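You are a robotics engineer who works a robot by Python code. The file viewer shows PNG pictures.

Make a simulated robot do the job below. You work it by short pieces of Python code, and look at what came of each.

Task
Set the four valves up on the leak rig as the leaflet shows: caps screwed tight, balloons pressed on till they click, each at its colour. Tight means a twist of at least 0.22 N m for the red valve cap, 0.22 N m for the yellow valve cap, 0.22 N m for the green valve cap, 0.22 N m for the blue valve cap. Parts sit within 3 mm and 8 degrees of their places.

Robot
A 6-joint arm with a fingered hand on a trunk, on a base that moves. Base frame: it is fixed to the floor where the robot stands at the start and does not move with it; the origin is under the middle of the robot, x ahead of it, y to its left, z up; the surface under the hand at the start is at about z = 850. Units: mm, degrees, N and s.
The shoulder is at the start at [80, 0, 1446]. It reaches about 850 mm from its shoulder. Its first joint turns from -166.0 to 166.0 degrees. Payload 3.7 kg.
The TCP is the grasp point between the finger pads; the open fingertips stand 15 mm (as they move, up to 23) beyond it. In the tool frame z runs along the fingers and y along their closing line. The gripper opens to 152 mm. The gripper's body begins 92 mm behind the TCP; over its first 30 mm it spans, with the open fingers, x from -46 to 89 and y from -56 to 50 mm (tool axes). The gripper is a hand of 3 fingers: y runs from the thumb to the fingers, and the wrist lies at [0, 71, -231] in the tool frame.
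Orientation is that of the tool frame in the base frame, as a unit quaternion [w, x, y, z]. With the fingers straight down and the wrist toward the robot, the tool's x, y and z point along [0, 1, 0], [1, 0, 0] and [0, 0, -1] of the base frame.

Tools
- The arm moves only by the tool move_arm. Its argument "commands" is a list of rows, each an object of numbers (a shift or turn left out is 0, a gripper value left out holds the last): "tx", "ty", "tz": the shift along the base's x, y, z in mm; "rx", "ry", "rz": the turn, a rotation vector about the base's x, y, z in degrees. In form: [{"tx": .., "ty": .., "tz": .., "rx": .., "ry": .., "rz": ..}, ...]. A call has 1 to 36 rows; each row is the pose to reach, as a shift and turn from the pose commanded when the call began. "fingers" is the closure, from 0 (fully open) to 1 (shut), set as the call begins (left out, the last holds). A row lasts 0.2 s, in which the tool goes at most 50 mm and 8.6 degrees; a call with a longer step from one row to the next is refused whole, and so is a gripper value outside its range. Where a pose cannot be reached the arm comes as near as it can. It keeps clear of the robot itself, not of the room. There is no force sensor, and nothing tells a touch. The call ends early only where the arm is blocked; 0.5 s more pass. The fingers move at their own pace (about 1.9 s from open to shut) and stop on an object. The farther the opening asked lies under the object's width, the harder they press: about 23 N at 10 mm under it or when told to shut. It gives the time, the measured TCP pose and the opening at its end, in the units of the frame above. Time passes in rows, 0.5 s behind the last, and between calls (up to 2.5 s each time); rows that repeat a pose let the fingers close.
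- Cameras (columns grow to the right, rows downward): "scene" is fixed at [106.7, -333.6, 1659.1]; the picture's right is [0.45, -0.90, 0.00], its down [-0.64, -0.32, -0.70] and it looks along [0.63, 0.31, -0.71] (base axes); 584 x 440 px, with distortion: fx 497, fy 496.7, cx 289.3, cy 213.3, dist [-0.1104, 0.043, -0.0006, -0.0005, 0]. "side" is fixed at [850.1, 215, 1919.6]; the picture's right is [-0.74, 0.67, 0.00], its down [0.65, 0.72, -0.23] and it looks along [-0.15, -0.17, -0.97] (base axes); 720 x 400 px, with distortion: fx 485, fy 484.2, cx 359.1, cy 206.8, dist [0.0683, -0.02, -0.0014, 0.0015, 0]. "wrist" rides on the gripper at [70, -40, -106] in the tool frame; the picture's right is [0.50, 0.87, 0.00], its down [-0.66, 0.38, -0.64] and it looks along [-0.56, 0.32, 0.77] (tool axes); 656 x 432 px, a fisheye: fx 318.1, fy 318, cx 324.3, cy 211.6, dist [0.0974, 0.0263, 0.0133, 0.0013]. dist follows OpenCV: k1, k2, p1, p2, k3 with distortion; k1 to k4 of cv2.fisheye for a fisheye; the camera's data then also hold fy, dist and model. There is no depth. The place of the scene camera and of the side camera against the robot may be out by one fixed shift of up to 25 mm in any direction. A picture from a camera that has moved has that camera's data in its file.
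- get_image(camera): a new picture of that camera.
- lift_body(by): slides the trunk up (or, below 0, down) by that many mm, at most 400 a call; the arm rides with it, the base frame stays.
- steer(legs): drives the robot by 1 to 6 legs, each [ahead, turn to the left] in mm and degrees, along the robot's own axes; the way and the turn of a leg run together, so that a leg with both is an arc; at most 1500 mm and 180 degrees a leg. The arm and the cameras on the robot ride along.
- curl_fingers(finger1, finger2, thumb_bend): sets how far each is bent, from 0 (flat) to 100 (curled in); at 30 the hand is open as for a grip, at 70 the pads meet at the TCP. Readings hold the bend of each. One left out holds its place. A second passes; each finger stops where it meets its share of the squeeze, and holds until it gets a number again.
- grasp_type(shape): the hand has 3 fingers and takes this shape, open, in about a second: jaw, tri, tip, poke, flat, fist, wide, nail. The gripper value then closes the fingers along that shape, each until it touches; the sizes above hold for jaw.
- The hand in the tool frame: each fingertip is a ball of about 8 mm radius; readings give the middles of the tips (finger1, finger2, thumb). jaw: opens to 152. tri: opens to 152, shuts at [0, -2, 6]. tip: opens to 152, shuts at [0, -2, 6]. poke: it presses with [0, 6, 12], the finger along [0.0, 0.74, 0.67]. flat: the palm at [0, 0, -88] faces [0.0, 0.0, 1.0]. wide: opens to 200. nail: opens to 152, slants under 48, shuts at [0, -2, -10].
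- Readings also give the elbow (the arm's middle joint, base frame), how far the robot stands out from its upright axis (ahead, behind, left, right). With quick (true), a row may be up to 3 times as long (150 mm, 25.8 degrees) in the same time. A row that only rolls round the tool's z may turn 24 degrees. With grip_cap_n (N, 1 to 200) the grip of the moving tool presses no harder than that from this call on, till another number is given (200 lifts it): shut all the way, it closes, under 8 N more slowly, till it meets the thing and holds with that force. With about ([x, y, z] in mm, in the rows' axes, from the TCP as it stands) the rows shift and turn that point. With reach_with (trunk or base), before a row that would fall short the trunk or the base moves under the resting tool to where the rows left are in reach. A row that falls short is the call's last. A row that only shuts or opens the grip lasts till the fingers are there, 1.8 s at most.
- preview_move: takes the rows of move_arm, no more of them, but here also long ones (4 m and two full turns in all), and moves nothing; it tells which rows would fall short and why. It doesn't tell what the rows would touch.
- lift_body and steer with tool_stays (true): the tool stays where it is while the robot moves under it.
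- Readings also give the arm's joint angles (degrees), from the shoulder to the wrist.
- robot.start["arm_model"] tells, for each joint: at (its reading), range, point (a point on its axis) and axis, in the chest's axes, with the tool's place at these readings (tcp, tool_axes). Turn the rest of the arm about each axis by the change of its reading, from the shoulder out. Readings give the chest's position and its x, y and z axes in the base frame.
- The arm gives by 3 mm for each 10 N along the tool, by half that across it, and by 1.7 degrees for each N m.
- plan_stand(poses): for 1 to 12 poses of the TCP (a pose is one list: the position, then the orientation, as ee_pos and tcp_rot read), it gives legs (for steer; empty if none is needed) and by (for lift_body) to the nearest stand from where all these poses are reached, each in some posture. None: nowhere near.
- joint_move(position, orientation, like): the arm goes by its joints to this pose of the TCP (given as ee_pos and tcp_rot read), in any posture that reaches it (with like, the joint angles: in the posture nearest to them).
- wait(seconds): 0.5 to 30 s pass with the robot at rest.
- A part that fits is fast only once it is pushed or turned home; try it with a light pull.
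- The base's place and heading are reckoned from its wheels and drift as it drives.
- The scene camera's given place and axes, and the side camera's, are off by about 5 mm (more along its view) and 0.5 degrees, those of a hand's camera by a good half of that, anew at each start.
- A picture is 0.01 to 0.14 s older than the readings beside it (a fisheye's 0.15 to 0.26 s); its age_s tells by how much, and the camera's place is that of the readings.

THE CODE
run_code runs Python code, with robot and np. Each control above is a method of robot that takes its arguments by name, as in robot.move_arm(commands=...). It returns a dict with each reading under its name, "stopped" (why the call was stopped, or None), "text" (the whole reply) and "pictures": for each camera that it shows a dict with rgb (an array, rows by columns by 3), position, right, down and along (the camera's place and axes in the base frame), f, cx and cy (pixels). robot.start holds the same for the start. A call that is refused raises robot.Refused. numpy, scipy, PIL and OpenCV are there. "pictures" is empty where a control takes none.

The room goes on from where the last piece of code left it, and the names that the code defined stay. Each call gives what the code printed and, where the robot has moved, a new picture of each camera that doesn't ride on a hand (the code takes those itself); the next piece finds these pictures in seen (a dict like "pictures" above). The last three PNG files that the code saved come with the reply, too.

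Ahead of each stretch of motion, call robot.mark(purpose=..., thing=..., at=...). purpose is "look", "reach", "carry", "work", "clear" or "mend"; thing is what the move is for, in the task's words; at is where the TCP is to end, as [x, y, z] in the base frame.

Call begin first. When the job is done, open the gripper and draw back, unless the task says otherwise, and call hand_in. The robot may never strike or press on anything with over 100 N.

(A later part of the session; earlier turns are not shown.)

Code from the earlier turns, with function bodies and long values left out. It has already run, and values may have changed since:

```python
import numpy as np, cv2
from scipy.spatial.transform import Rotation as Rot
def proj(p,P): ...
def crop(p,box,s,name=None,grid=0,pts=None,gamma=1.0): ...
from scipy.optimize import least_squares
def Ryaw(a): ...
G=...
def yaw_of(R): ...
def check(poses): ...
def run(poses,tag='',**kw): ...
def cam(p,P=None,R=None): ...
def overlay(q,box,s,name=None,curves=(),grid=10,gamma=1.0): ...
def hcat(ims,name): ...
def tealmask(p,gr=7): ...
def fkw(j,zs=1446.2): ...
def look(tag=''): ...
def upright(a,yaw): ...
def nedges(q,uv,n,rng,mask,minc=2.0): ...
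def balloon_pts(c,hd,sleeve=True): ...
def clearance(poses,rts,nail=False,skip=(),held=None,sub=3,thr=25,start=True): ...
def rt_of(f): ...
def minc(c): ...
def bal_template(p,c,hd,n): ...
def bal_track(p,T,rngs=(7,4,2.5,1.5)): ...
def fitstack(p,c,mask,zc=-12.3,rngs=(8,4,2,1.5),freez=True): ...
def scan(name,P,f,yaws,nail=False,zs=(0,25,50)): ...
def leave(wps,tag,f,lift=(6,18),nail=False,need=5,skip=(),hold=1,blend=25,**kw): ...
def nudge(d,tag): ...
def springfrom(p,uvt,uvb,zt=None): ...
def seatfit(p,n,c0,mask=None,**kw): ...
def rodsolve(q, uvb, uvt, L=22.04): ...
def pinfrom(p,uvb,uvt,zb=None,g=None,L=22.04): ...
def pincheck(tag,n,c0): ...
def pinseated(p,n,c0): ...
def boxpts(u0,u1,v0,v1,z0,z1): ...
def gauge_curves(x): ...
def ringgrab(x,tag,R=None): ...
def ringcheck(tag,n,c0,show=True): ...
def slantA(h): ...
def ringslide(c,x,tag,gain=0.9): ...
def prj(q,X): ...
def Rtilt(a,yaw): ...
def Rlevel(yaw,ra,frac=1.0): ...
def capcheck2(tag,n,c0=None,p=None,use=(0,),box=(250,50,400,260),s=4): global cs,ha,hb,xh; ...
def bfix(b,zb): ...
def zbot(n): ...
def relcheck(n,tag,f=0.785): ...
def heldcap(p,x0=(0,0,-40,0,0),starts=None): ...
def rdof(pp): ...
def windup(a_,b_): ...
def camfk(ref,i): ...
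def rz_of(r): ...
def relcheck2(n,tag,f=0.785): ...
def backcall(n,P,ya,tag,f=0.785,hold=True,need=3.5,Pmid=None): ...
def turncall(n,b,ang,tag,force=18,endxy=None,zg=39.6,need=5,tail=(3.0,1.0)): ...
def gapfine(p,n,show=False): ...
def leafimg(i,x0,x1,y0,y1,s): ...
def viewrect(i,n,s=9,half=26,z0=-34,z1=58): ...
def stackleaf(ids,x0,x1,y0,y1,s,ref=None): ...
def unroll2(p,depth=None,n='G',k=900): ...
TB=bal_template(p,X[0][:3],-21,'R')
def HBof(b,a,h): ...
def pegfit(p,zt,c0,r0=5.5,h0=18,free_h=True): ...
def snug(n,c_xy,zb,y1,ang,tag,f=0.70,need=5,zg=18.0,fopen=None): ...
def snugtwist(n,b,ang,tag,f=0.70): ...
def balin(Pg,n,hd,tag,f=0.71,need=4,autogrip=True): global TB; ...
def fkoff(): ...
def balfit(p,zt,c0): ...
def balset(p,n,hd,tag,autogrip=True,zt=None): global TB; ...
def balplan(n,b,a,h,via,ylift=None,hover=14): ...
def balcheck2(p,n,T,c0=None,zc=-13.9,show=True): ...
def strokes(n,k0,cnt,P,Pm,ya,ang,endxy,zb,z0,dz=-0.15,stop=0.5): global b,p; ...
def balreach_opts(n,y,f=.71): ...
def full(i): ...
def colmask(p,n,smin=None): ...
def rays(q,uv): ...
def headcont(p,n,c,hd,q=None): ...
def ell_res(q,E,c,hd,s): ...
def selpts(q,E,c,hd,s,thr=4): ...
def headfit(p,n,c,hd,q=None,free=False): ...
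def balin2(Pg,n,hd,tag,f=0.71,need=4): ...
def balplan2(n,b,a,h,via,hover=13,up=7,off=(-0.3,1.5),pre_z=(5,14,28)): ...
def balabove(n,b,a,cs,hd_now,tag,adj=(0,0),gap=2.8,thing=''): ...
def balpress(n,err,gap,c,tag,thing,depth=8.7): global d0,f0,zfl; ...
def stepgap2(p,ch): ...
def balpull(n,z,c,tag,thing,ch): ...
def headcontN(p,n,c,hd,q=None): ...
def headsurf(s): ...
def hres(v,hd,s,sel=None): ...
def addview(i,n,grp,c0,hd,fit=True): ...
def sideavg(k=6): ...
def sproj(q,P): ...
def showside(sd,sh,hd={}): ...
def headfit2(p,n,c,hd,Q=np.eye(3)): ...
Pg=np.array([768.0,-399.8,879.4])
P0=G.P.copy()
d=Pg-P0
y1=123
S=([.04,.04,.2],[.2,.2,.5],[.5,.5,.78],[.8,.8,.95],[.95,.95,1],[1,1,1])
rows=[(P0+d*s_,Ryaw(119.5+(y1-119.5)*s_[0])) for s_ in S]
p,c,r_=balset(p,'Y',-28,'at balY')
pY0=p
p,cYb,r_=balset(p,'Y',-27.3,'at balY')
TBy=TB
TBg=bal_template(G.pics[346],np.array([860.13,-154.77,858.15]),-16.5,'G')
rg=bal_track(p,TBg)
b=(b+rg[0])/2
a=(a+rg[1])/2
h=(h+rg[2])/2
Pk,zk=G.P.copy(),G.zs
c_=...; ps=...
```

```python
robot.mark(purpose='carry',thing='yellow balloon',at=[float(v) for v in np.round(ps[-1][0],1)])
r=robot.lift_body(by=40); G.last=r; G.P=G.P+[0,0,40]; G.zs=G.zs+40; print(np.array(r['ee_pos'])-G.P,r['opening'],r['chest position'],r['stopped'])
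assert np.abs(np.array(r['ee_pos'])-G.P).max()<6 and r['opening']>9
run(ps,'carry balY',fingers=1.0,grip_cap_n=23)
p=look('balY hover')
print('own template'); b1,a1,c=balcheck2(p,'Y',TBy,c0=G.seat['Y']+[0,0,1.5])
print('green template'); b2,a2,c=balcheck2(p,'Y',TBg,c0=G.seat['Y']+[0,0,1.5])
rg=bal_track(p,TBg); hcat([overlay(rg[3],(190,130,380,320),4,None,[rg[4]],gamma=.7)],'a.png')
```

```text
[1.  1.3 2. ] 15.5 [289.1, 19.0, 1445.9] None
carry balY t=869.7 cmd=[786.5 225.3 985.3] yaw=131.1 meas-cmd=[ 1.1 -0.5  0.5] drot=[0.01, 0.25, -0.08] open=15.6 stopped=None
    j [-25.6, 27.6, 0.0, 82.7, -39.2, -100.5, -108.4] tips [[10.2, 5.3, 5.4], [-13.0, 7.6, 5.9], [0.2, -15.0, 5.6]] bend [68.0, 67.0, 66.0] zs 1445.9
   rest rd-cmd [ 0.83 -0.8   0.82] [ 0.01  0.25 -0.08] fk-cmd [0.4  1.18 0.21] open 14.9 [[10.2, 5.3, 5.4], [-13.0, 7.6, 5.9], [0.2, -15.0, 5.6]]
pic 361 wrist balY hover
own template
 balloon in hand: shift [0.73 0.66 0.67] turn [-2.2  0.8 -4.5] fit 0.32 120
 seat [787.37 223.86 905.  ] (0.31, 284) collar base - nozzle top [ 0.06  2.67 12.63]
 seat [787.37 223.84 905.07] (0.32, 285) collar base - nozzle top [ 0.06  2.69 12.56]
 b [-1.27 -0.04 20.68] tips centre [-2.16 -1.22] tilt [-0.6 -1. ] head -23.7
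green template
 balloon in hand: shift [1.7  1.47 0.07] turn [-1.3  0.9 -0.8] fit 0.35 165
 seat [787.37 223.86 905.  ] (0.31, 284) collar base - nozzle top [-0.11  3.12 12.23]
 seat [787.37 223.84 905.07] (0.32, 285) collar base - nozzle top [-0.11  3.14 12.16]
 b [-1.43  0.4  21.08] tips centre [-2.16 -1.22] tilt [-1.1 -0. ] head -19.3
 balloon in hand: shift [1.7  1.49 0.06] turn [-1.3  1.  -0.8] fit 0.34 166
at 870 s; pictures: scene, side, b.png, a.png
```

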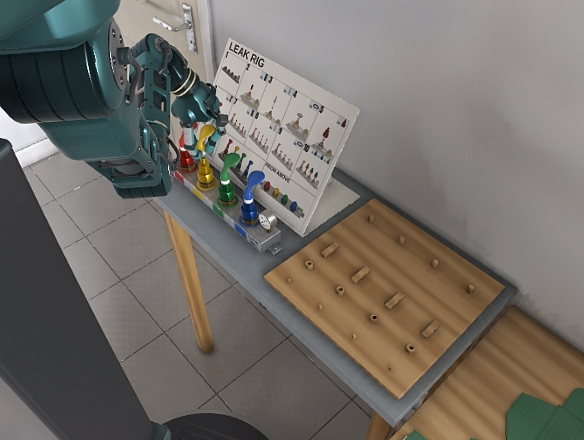

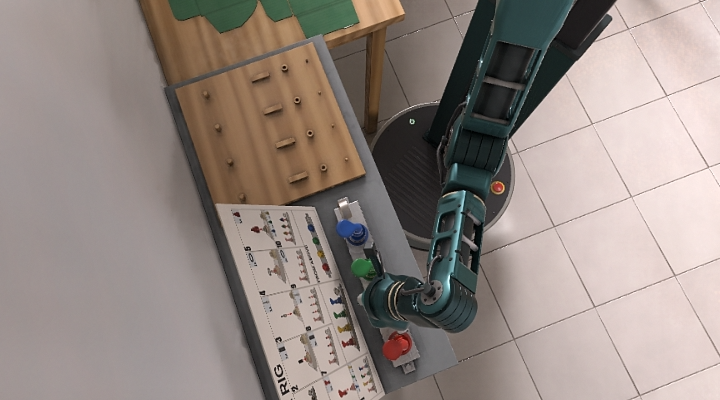

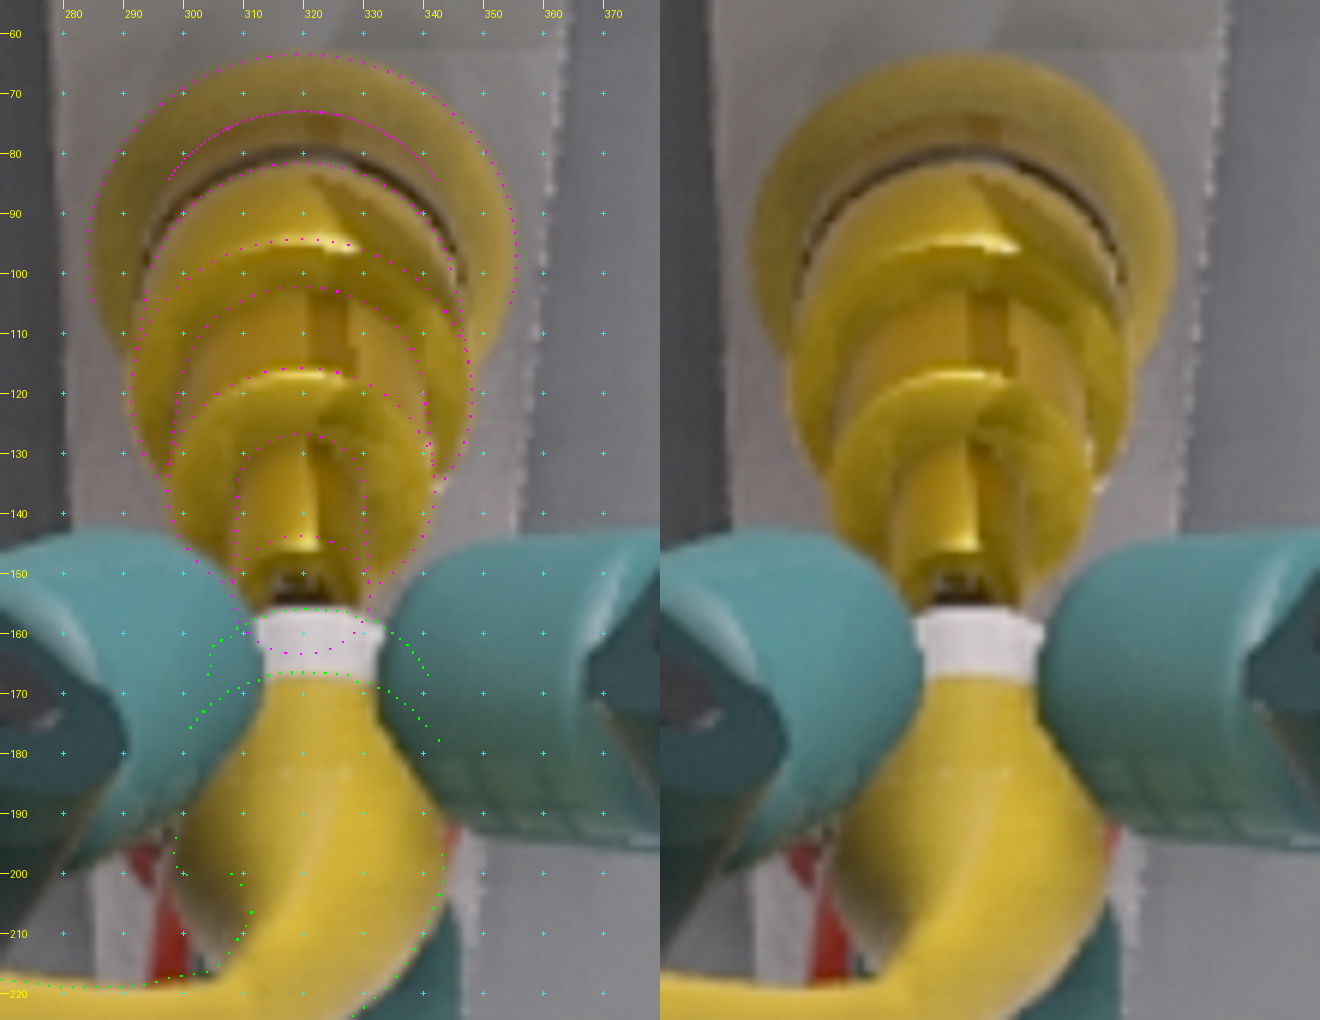

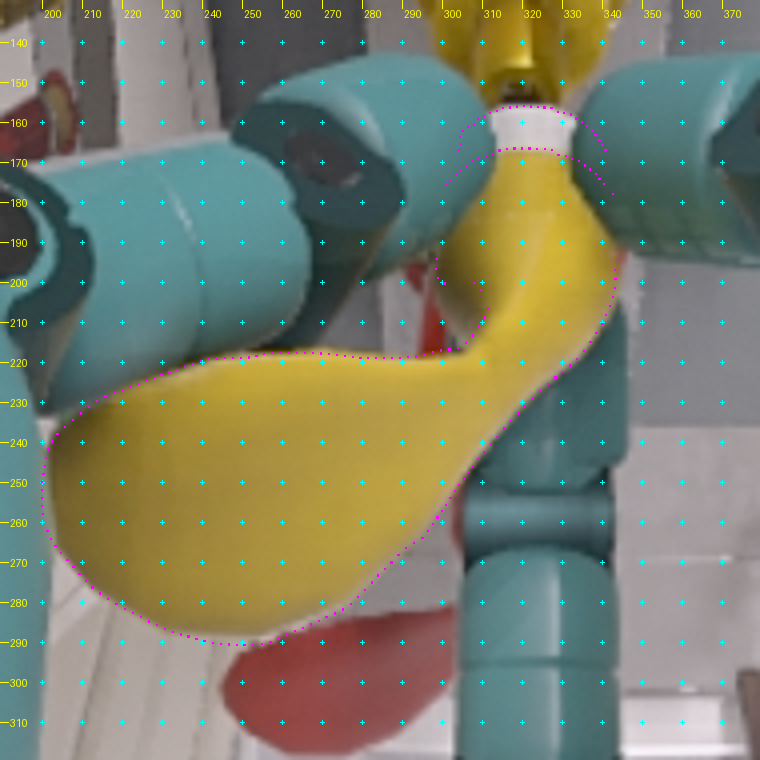

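```python
TB=TBg; b=(b1+b2)/2; a=(a1+a2)/2; a/=np.linalg.norm(a)
p,b,a,c=balabove('Y',b,a,c,-21.3,'balY above',adj=(-0.2,0.5),thing='yellow balloon')
b1,a1,c1=balcheck2(p,'Y',TBy,c0=c)
```

```text
balY above t=871.1 cmd=[786.  222.7 975.7] yaw=131.4 meas-cmd=[1.1 0.5 0.3] drot=[-0.06, 0.17, 0.12] open=14.9 stopped=None
    j [-25.4, 26.3, 0.0, 82.9, -39.0, -98.4, -107.5] tips [[10.2, 5.3, 5.4], [-13.0, 7.6, 5.9], [0.2, -15.0, 5.6]] bend [68.0, 67.0, 66.0] zs 1445.2
   rest rd-cmd [0.9  0.52 0.41] [-0.06  0.17  0.12] fk-cmd [2.31 2.12 0.76] open 14.9 [[10.2, 5.3, 5.4], [-13.0, 7.6, 5.9], [0.2, -15.0, 5.6]]
pic 362 wrist balY above
 balloon in hand: shift [2.04 1.35 0.09] turn [-2.2  0.2 -3.6] fit 0.42 167
 seat [786.56 223.26 905.07] (0.3, 267) collar base - nozzle top [1.02 0.94 2.63]
 seat [786.56 223.27 905.01] (0.3, 265) collar base - nozzle top [1.02 0.92 2.69]
 b [-1.56 -0.21 21.05] tips centre [-2.16 -1.22] tilt [ 0.4 -0.4] head -21.8
 balloon in hand: shift [0.4  0.56 1.13] turn [-2.5  0.4 -5.9] fit 0.37 122
 seat [786.56 223.27 905.01] (0.3, 267) collar base - nozzle top [0.44 0.6  3.5 ]
 seat [786.56 223.28 905.  ] (0.3, 266) collar base - nozzle top [0.45 0.6  3.51]
 b [-0.94 -0.06 20.22] tips centre [-2.16 -1.22] tilt [ 0.5 -0.8] head -24.8
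at 872 s; pictures: scene, side, b.png
```

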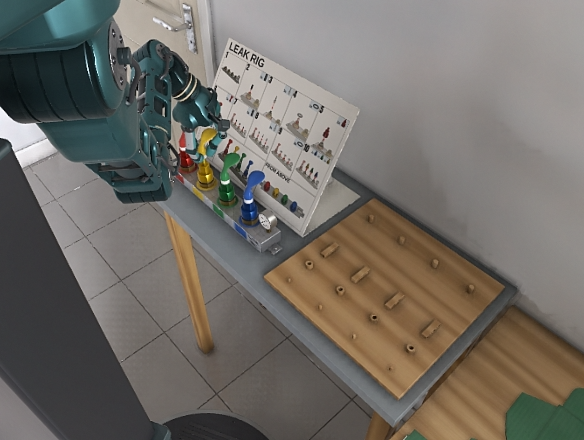

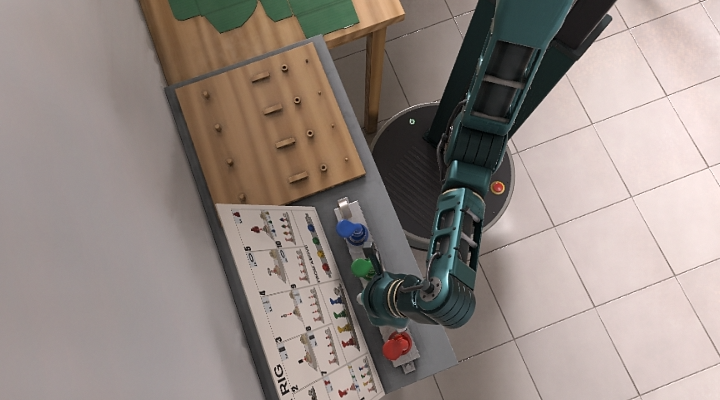

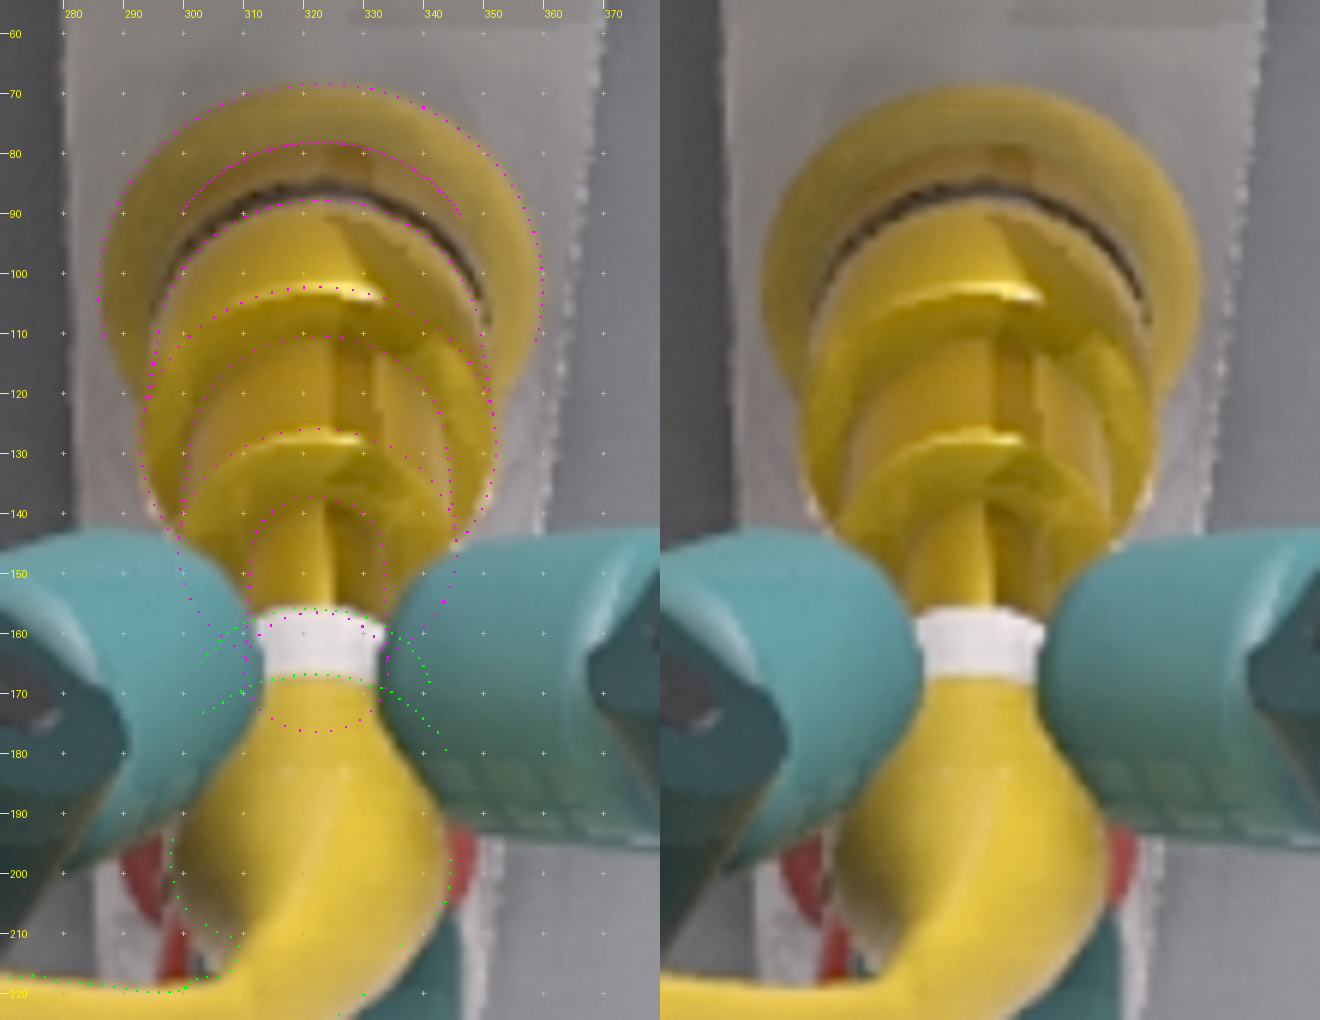

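```python
cY=c.copy(); P0=G.P.copy()-[0.6,0.65,0]; zfl=G.P[2]-3.0-18.8; d0=np.array(G.last['ee_pos'])-G.P; f0=fkoff()
robot.mark(purpose='work',thing='yellow balloon: press on till it clicks',at=[float(round(P0[0],1)),float(round(P0[1],1)),float(round(zfl-15.5,1))])
run([(P0-[0,0,2.5],G.R),(P0-[0,0,9],G.R)],'balY dip')
d1=np.array(G.last['ee_pos'])-G.P; print('dz',d1-d0,fkoff()-f0)
if d1[2]-d0[2]<2.0 and (fkoff()-f0)[2]<2.5:
    run([(np.array([P0[0],P0[1],z]),G.R) for z in (P0[2]-14,P0[2]-19,zfl-2,zfl-6,zfl-10,zfl-13,zfl-15.5,zfl-15.5)],'balY press')
p=look('balY press'); print('dz',np.array(G.last['ee_pos'])-G.P-d0,fkoff()-f0,stepgap2(p,0))
b,a,c=balcheck2(p,'Y',TB,c0=cY-[0,0,(np.array(G.last['ee_pos'])-G.P-d0)[2]])
```

```text
balY dip t=872.5 cmd=[785.4 222.  966.7] yaw=131.4 meas-cmd=[0.9 1.3 1.4] drot=[-0.06, 0.17, 0.12] open=14.9 stopped=None
    j [-25.3, 25.8, 0.0, 81.9, -38.8, -97.4, -106.7] tips [[10.2, 5.3, 5.4], [-13.0, 7.6, 5.9], [0.2, -15.0, 5.6]] bend [68.0, 67.0, 66.0] zs 1445.2
dz [0.   0.75 1.  ] [-1.01 -0.94  0.47]
balY press t=874.3 cmd=[785.4 222.  938.4] yaw=131.4 meas-cmd=[ 1.2  1.4 13.1] drot=[0.08, -0.52, 0.12] open=16.7 stopped=None
    j [-25.4, 25.6, 0.0, 78.1, -38.7, -93.8, -103.8] tips [[8.9, 6.4, 4.5], [-12.6, 7.8, 4.8], [0.0, -14.3, 5.0]] bend [69.0, 67.0, 66.0] zs 1445.8
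   rest rd-cmd [ 1.1   1.37 13.01] [ 0.12 -0.63  0.11] fk-cmd [ 4.28  3.2  11.23] open 16.9 [[8.9, 6.4, 4.5], [-12.6, 7.8, 4.8], [0.0, -14.3, 5.0]]
pic 363 wrist balY press
dz [ 0.2   0.85 12.6 ] [ 1.96  1.08 10.47] (154.15, 159.35, 5.2)
 balloon in hand: shift [2.34 1.86 2.46] turn [-1.6  1.3 -2. ] fit 0.33 150
 seat [785.78 222.99 892.41] (0.21, 184) collar base - nozzle top [  1.24   1.16 -19.62]
 seat [785.6  222.09 895.02] (0.25, 200) collar base - nozzle top [  1.42   2.05 -22.23]
 b [-2.06  0.25 18.68] tips centre [-2.38 -1.01] tilt [-0.6  0.2] head -20.2
at 875 s; pictures: scene, side, b.png
```

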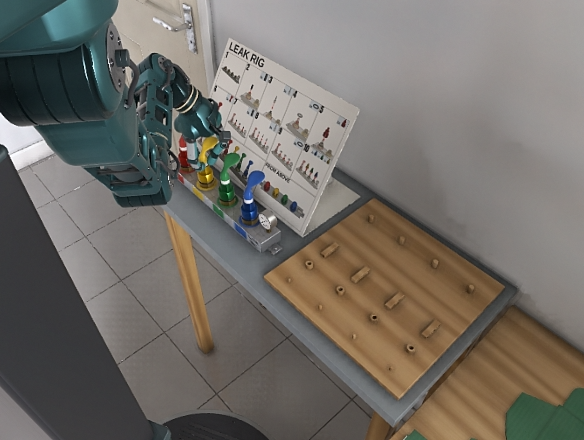

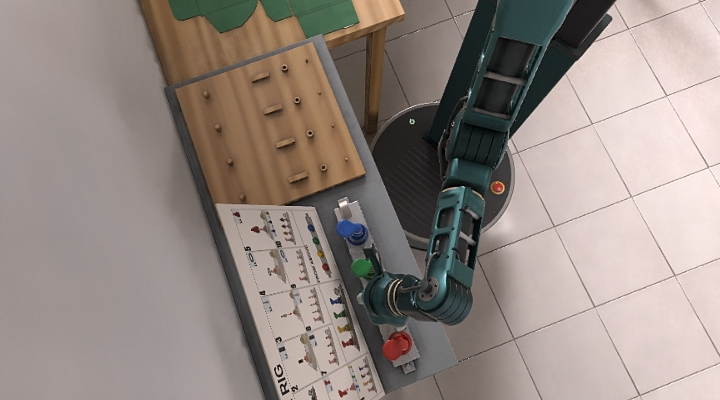

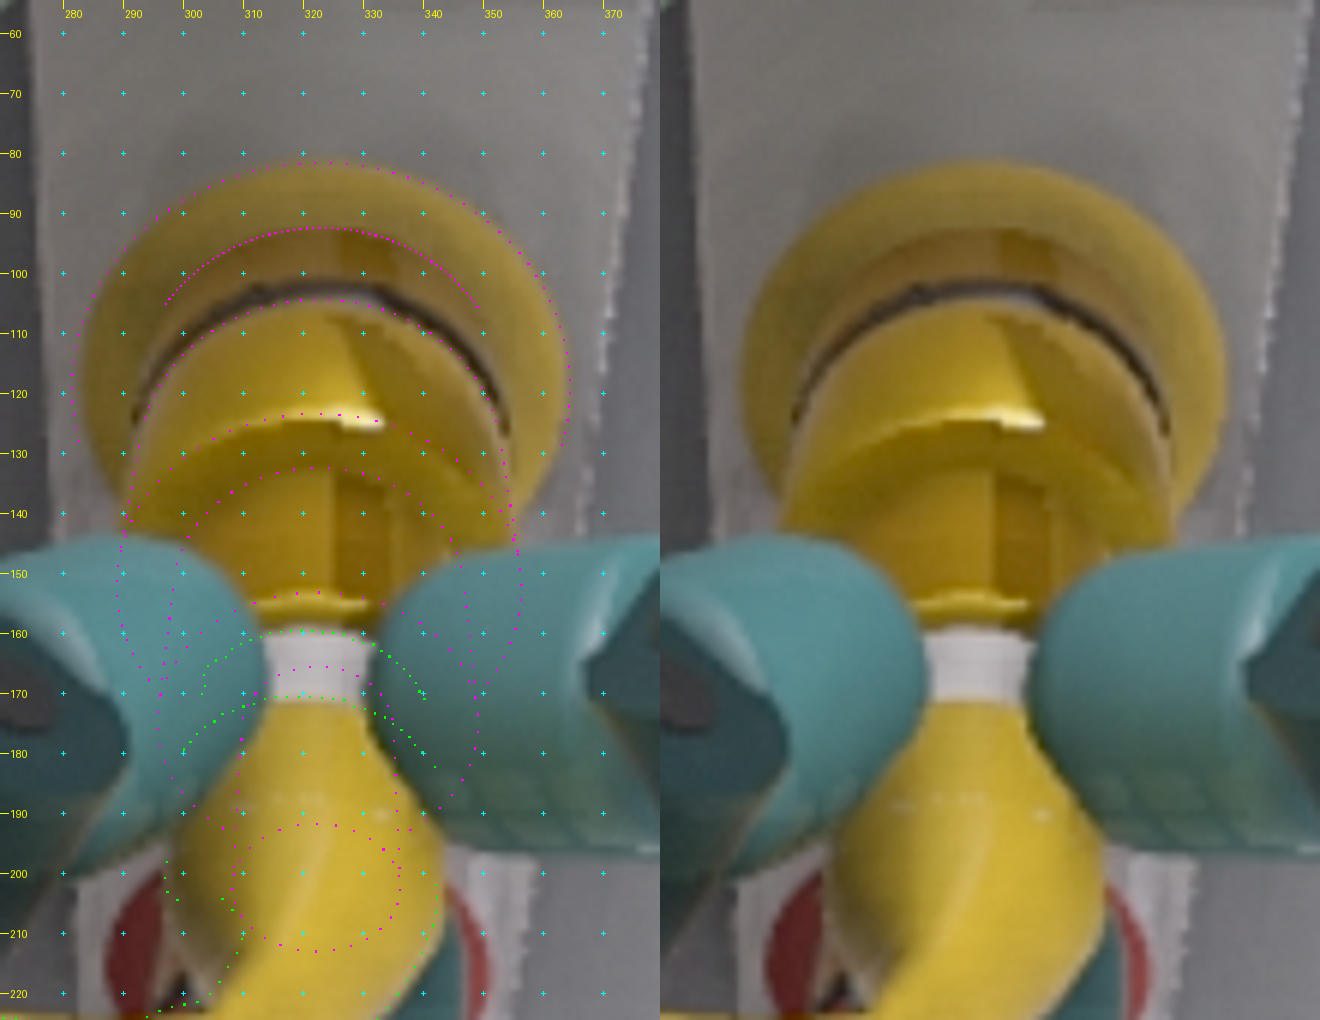

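```python
P0=G.P.copy(); robot.mark(purpose='work',thing='yellow balloon: light pull to check the click',at=[float(round(P0[0],1)),float(round(P0[1],1)),957.0])
def pullstep(z,tag,ch,first=False):
    rows=[(np.array([P0[0],P0[1],z_]),G.R) for z_ in ((z-9,z-3.5,z) if first else (z,))]
    run(rows,tag); l0=(fkw(G.last['joint angles'],1445.8)[0]-G.P)[2]; p=look(tag); g=stepgap2(p,ch)
    print('>>> z',z,'lag fk',round(l0,1),round((fkw(G.last['joint angles'],1445.8)[0]-G.P)[2],1),'reading',round(G.last['ee_pos'][2]-z,1),'gap',g); return p,g[2]
pids=[]
for k,z in enumerate((954.3,955.8,957.3)):
    p,g=pullstep(z,'balY pull%d'%k,0,first=(k==0)); pids.append(p['id'])
    if g>6.3: print('FREED'); break
b,a,c=balcheck2(p,'Y',TB,c0=cY+[0,0,2])
hcat([crop(G.pics[i],(295,115,350,185),5,gamma=.7) for i in [363]+pids],'a.png')
```

```text
balY pull0 t=875.7 cmd=[785.4 222.  954.3] yaw=131.4 meas-cmd=[ 0.5  1.6 -0.3] drot=[-0.06, 0.17, 0.12] open=16.1 stopped=None
    j [-25.4, 25.3, 0.0, 79.7, -38.6, -95.3, -105.0] tips [[8.9, 6.4, 4.5], [-13.2, 8.2, 6.0], [-0.3, -15.4, 5.2]] bend [69.0, 67.0, 66.0] zs 1444.6
   rest rd-cmd [1.6  1.27 1.6 ] [-0.08 -0.09  0.23] fk-cmd [1.66 1.98 1.46] open 16.0 [[8.9, 6.4, 4.5], [-13.3, 8.3, 5.2], [-0.3, -15.4, 5.2]]
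pic 364 wrist balY pull0
>>> z 954.3 lag fk 0.3 2.7 reading 1.6 gap (151.45, 157.3, 5.85)
balY pull1 t=876.8 cmd=[785.4 222.  955.8] yaw=131.4 meas-cmd=[0.9 1.5 3.2] drot=[-0.06, 0.17, 0.02] open=16.6 stopped=None
    j [-25.4, 25.4, 0.0, 80.5, -38.7, -95.8, -105.4] tips [[8.9, 6.4, 4.5], [-14.3, 8.1, 5.9], [-0.3, -15.4, 5.2]] bend [69.0, 66.0, 66.0] zs 1444.4
   rest rd-cmd [0.9  1.47 3.  ] [-0.1   0.27  0.13] fk-cmd [1.03 1.72 1.52] open 16.6 [[8.9, 6.4, 4.5], [-14.3, 8.1, 5.9], [-0.3, -15.4, 5.2]]
pic 365 wrist balY pull1
>>> z 955.8 lag fk 3.4 2.9 reading 3.0 gap (146.95, 157.35, 10.4)
FREED
 balloon in hand: shift [2.93 1.85 0.37] turn [-2.8  1.5 -4.9] fit 0.41 160
 seat [786.63 221.93 907.01] (0.28, 214) collar base - nozzle top [  0.92   1.96 -18.9 ]
 seat [786.65 222.13 906.48] (0.29, 216) collar base - nozzle top [  0.89   1.75 -18.36]
 b [-2.21 -0.32 20.76] tips centre [-3.33 -1.28] tilt [-1.  -0.9] head -23.0
at 877 s; pictures: scene, side, b.png, a.png
```

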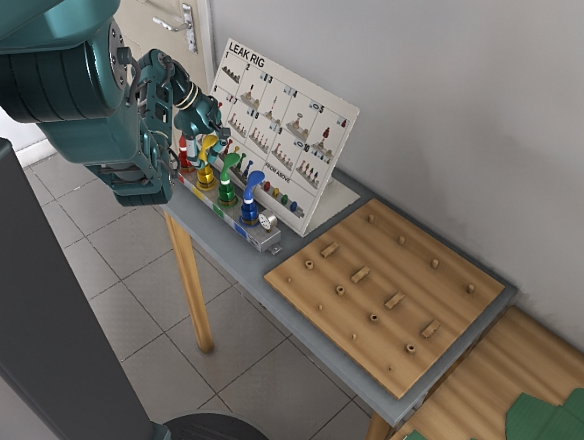

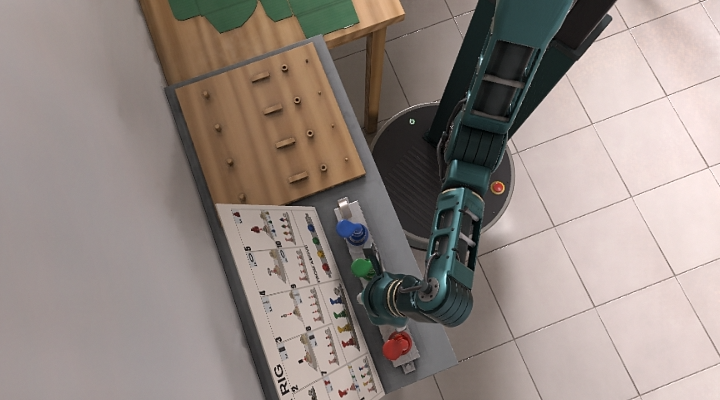

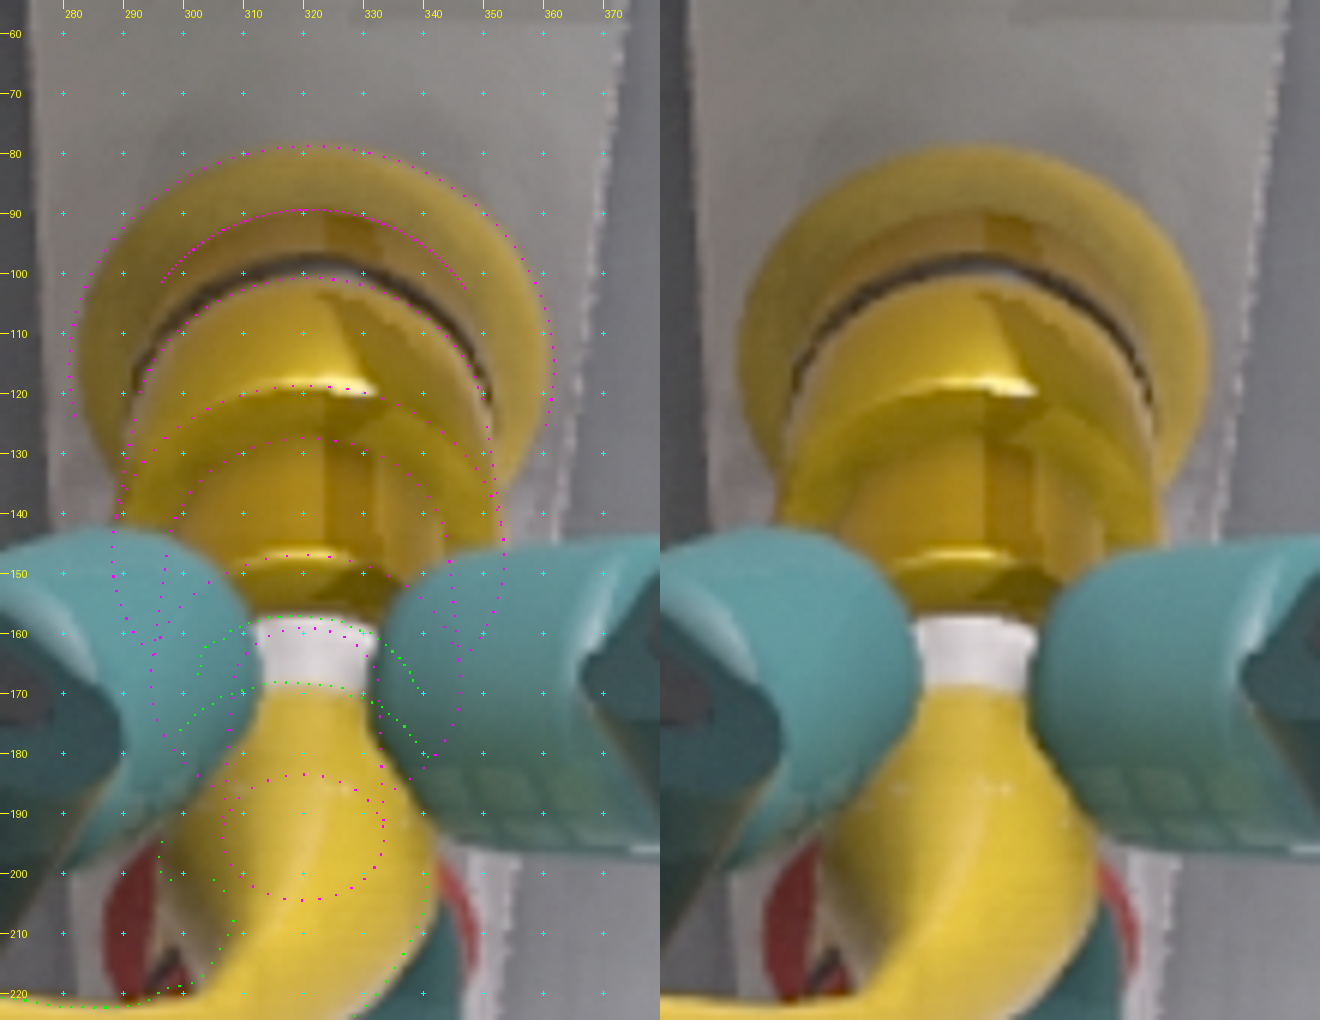

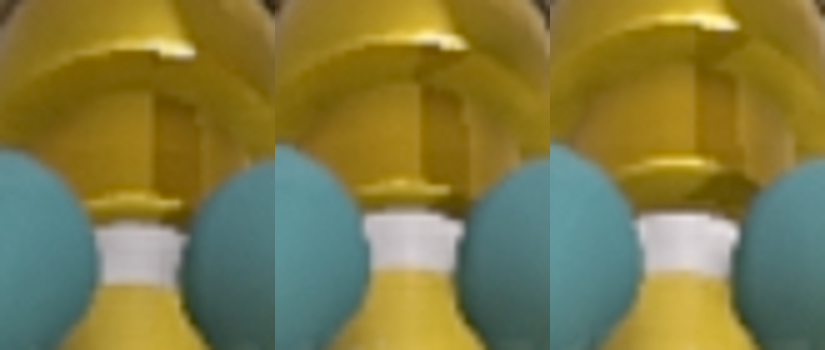

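```python
P0=G.P.copy()
robot.mark(purpose='mend',thing='yellow balloon: lift it clear after the pull freed it',at=[float(round(P0[0],1)),float(round(P0[1],1)),975.5])
run([(np.array([P0[0]-.3,P0[1]-.4,z]),G.R) for z in (962,970,975.5)],'balY clear')
p=look('balY clear'); b1,a1,c1=balcheck2(p,'Y',TBy,c0=cY); b,a,c=balcheck2(p,'Y',TB,c0=cY)
```

```text
balY clear t=878.1 cmd=[785.1 221.6 975.5] yaw=131.4 meas-cmd=[1.1 2.2 1. ] drot=[-0.1, 0.27, 0.02] open=15.8 stopped=None
    j [-25.3, 26.0, 0.0, 83.7, -39.0, -98.8, -107.9] tips [[8.9, 6.4, 4.5], [-14.3, 8.1, 5.9], [-0.3, -15.4, 5.2]] bend [69.0, 66.0, 66.0] zs 1444.4
   rest rd-cmd [1.2  1.87 3.3 ] [-0.1   0.27  0.13] fk-cmd [1.74 2.42 1.71] open 15.8 [[8.9, 6.4, 4.5], [-14.3, 8.1, 5.9], [-0.3, -15.4, 5.2]]
pic 366 wrist balY clear
 balloon in hand: shift [1.37 0.61 1.61] turn [-3.3  2.5 -7.9] fit 0.27 107
 seat [786.68 222.92 905.01] (0.28, 260) collar base - nozzle top [-0.16 -0.16  3.82]
 seat [786.77 223.22 904.11] (0.28, 263) collar base - nozzle top [-0.25 -0.46  4.72]
 b [-1.22 -0.38 19.71] tips centre [-3.33 -1.28] tilt [-1.5 -1.7] head -26.8
 balloon in hand: shift [3.1  1.94 0.07] turn [-3.   1.9 -5.1] fit 0.37 158
 seat [786.68 222.92 905.01] (0.28, 260) collar base - nozzle top [0.61 0.59 2.52]
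 seat [786.77 223.22 904.11] (0.28, 263) collar base - nozzle top [0.52 0.29 3.41]
 b [-2.26 -0.34 21.05] tips centre [-3.33 -1.28] tilt [-1.4 -1.1] head -23.3
at 879 s; pictures: scene, side, b.png
```

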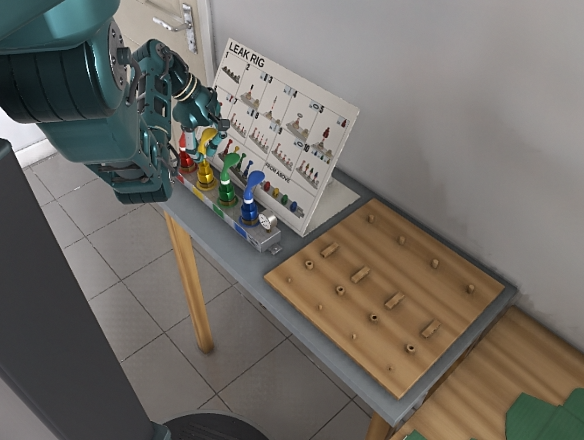

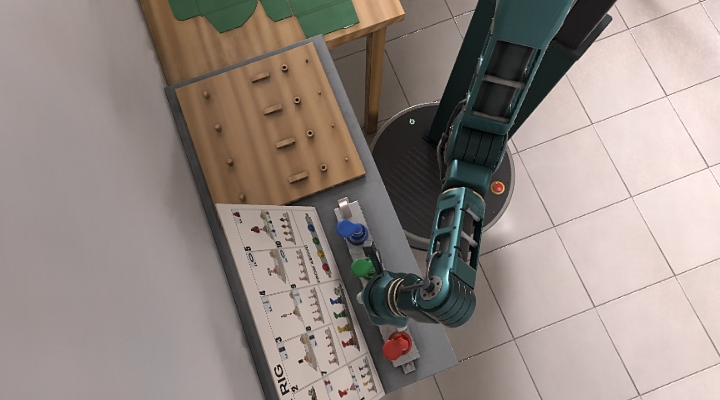

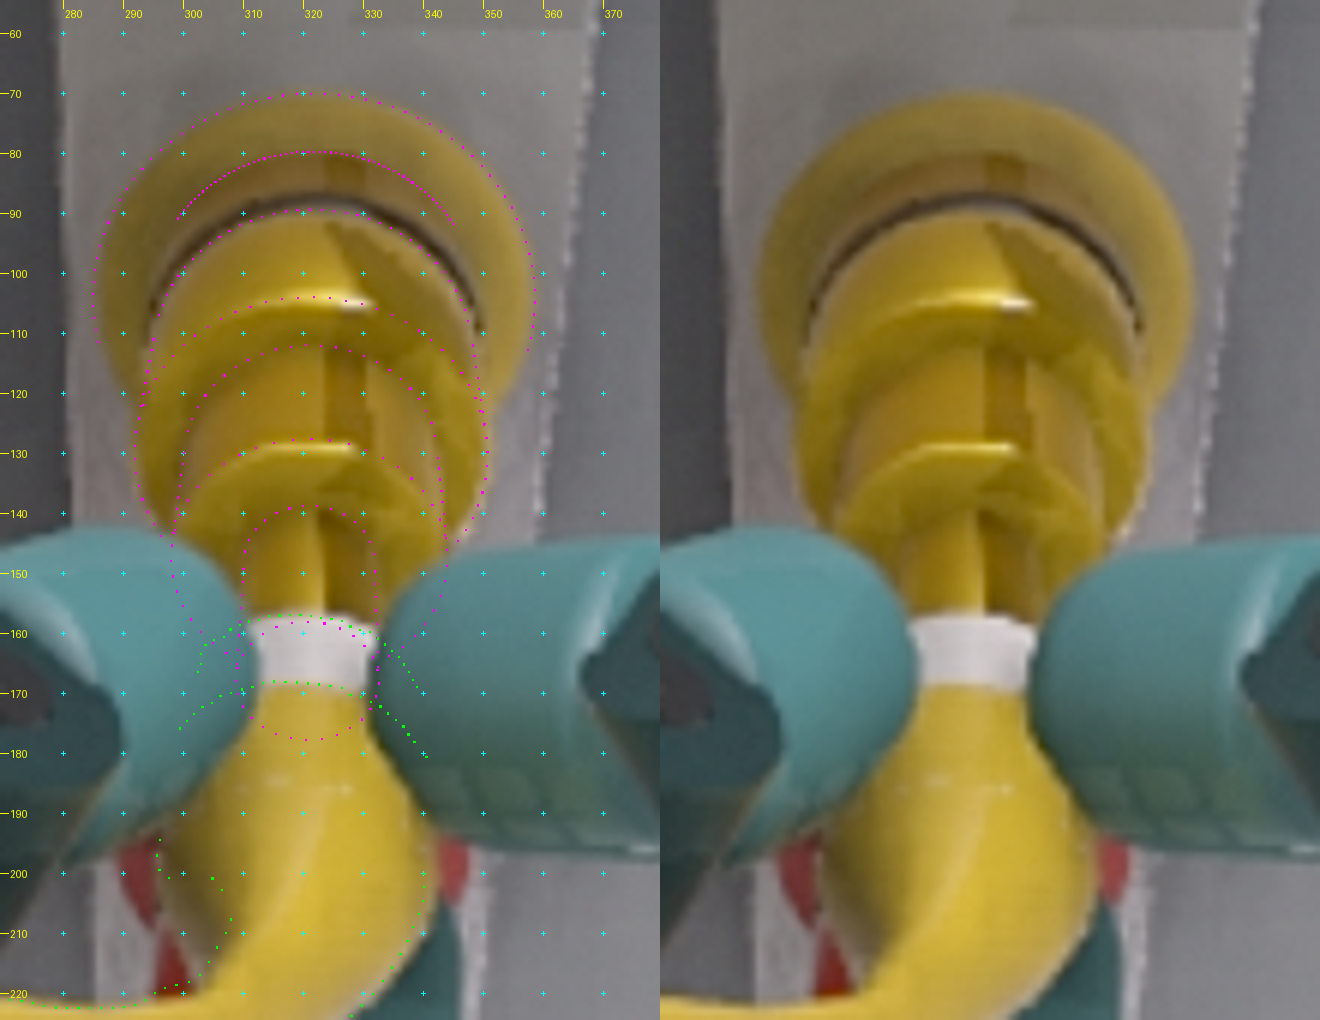

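```python
bm=(b+b1)/2; am=(a+a1)/2; am/=np.linalg.norm(am)
Rn=upright(am,yaw_of(G.R)%360+2.2); rv=Rot.from_matrix(Rn@G.R.T).as_rotvec(); rv[:2]*=0.6; Rn=Rot.from_rotvec(rv).as_matrix()@G.R
Bt=np.array([786.75,223.15,0]); P0=Bt-Rn@bm; P0[2]=G.P[2]; zfl=G.P[2]-3.7-18.8; d0=np.array(G.last['ee_pos'])-G.P; f0=fkoff(); print(P0,zfl,np.degrees(rv))
print(clearance([(np.r_[P0[:2],z],Rn) for z in (975,950)],17,False,('capY','seatY'),thr=16,start=False))
robot.mark(purpose='work',thing='yellow balloon: press on till it clicks',at=[float(round(P0[0],1)),float(round(P0[1],1)),float(round(zfl-10,1))])
run([(P0-[0,0,2],Rn),(P0-[0,0,9.5],Rn)],'balY dip2')
d1=np.array(G.last['ee_pos'])-G.P; print('dz',d1-d0,fkoff()-f0)
if d1[2]-d0[2]<1.8:
    run([(np.array([P0[0],P0[1],z]),Rn) for z in (P0[2]-15,P0[2]-20,zfl-1.5,zfl-4.5,zfl-7.5,zfl-10,zfl-10)],'balY press2')
p=look('balY press2'); print('dz',np.array(G.last['ee_pos'])-G.P-d0,fkoff()-f0,stepgap2(p,0))
b,a,c=balcheck2(p,'Y',TB,c0=cY-[0,0,7.5])
```

```text
[784.7  221.26 975.5 ] 953.0 [ 0.88 -0.85  2.19]
{}
balY dip2 t=879.5 cmd=[784.7 221.3 966. ] yaw=133.5 meas-cmd=[3.4 2.8 2.4] drot=[-0.2, 0.29, -0.0] open=15.8 stopped=None
    j [-25.1, 24.7, 0.0, 83.8, -37.9, -95.9, -108.2] tips [[8.9, 6.4, 4.5], [-14.3, 8.1, 5.9], [-0.3, -15.4, 5.2]] bend [69.0, 66.0, 66.0] zs 1444.4
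dz [ 2.19  0.97 -0.9 ] [ 0.17  0.28 -0.43]
balY press2 t=881.4 cmd=[784.7 221.3 943. ] yaw=133.5 meas-cmd=[0.8 2.7 9.3] drot=[0.06, -0.35, -0.12] open=16.9 stopped=None
    j [-25.1, 24.0, 0.0, 81.0, -37.9, -92.7, -105.7] tips [[8.9, 6.4, 4.5], [-13.2, 8.1, 5.3], [-0.3, -14.3, 4.4]] bend [70.0, 67.0, 66.0] zs 1445.7
   rest rd-cmd [0.9  2.74 9.3 ] [ 0.06 -0.35 -0.12] fk-cmd [3.26 2.67 7.88] open 16.7 [[8.9, 6.4, 4.5], [-13.2, 8.1, 5.3], [-0.3, -14.3, 4.4]]
pic 367 wrist balY press2
dz [-0.31  0.87  6.  ] [1.52 0.26 6.17] (153.95, 158.7, 4.75)
 balloon in hand: shift [2.91 1.95 1.94] turn [-3.1  1.3 -4.2] fit 0.4 152
 seat [785.74 222.27 897.51] (0.26, 195) collar base - nozzle top [  1.32   1.19 -20.56]
 seat [785.55 221.54 899.56] (0.29, 200) collar base - nozzle top [  1.51   1.92 -22.61]
 b [-2.24 -0.33 19.18] tips centre [-2.77 -0.81] tilt [ 0.1 -0.4] head -20.1
at 882 s; pictures: scene, side, b.png
```

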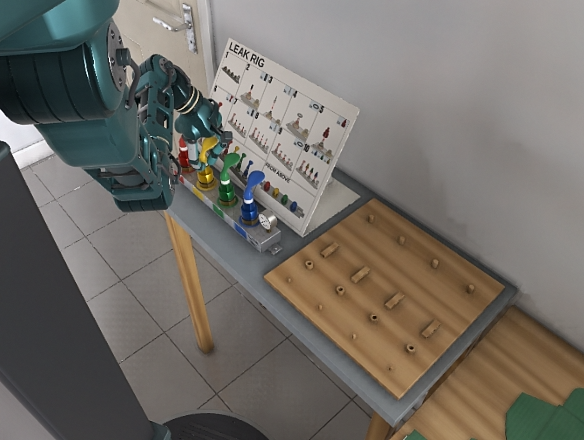

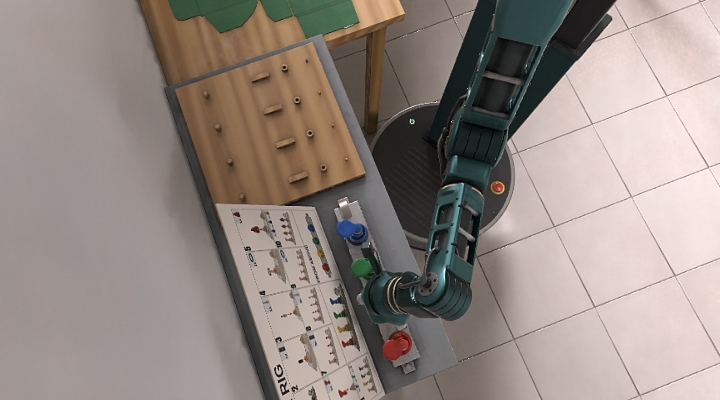

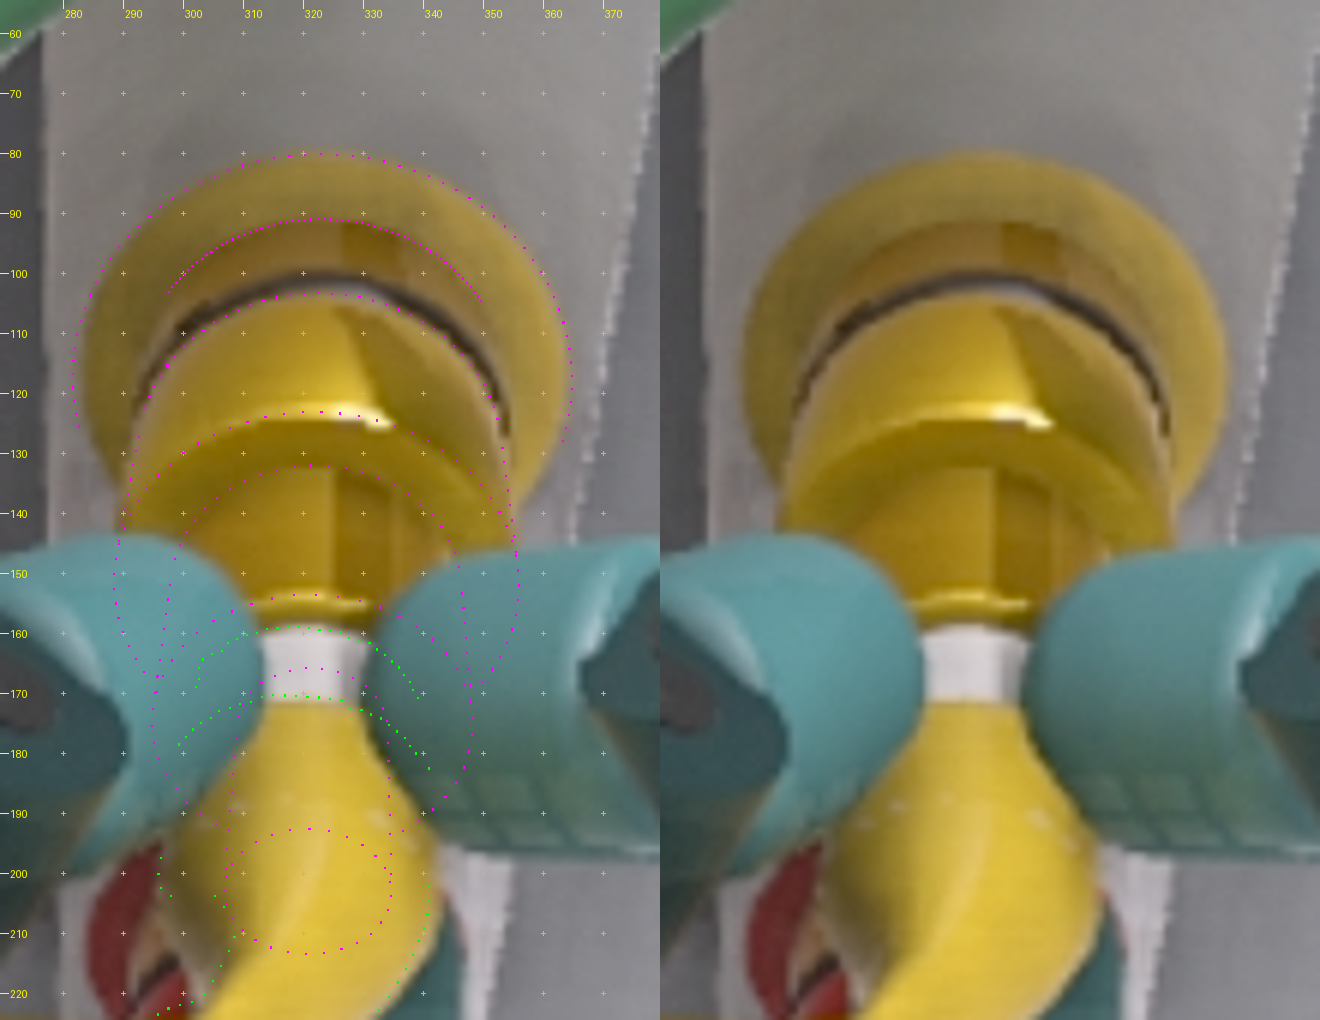

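```python
print(G.cap,G.bs)
def collar_gap(i,n,c0):
    pp=G.pics[i]; q=cam(pp); tm=tealmask(pp,4)
    m=np.zeros(pp['rgb'].shape[:2],np.uint8); m[158:,:]=1; m=m.astype(bool)|tm
    c,e,C=fitstack(pp,np.array(c0,float),m,freez=True,zc=-13.9); 
    d=q['position']-c; a0=np.arctan2(d[1],d[0]); img=pp['rgb'].astype(float); W=img.min(2)
    def arc(x,A): return np.array([x[0],x[1],0])+np.c_[x[2]*np.cos(A),x[2]*np.sin(A),0*A+x[3]]
    out={}
    zs=c[2]-13.9+42.2
    for name,r,z,span in (('collar foot',9.3,zs,80),('step rim',12.2,zs,85)):
        A=a0+np.radians(np.linspace(-span,span,50)); x=np.array([c[0],c[1],r,z])
        for rng in (2.0,1.5,1.2):
            uv=proj(q,arc(x,A)); T=proj(q,arc(x,A+.01))-uv; T/=np.linalg.norm(T,axis=1)[:,None]; N=np.c_[T[:,1],-T[:,0]]
            E,ok=nedges(q,uv,N,rng,tm)
            o=least_squares(lambda y:np.einsum('ni,ni->n',proj(q,arc([c[0],c[1],y[0],y[1]],A))-E,N)[ok],x[2:],loss='soft_l1',f_scale=.3); x[2:]=o.x
        out[name]=(round(x[2],2),round(x[3]-zs,2),round(float(np.std(o.fun)),2),arc(x,A))
    print(i,n,np.round(c,2),e,{k:v[:3] for k,v in out.items()})
    return overlay(q,(285,125,360,200),9,None,[out['collar foot'][3],out['step rim'][3]],gamma=.7)
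hcat([collar_gap(356,'G',(758.4,150.9,907)),collar_gap(271,'R',(814.5,301,906.5))],'a.png')
```

```text
[17.   22.95 12.2  42.15  5.75 60.9   2.75 60.9 ] [9.3, 9.2, 9.35, 19.0]
356 G [758.32 151.03 907.43] (0.3, 237) {'collar foot': (np.float64(9.61), np.float64(0.71), 0.2), 'step rim': (np.float64(11.99), np.float64(-0.46), 0.38)}
271 R [813.88 300.47 908.43] (0.42, 244) {'collar foot': (np.float64(9.54), np.float64(0.58), 0.23), 'step rim': (np.float64(11.93), np.float64(-0.58), 0.42)}
at 882 s; pictures: a.png
```

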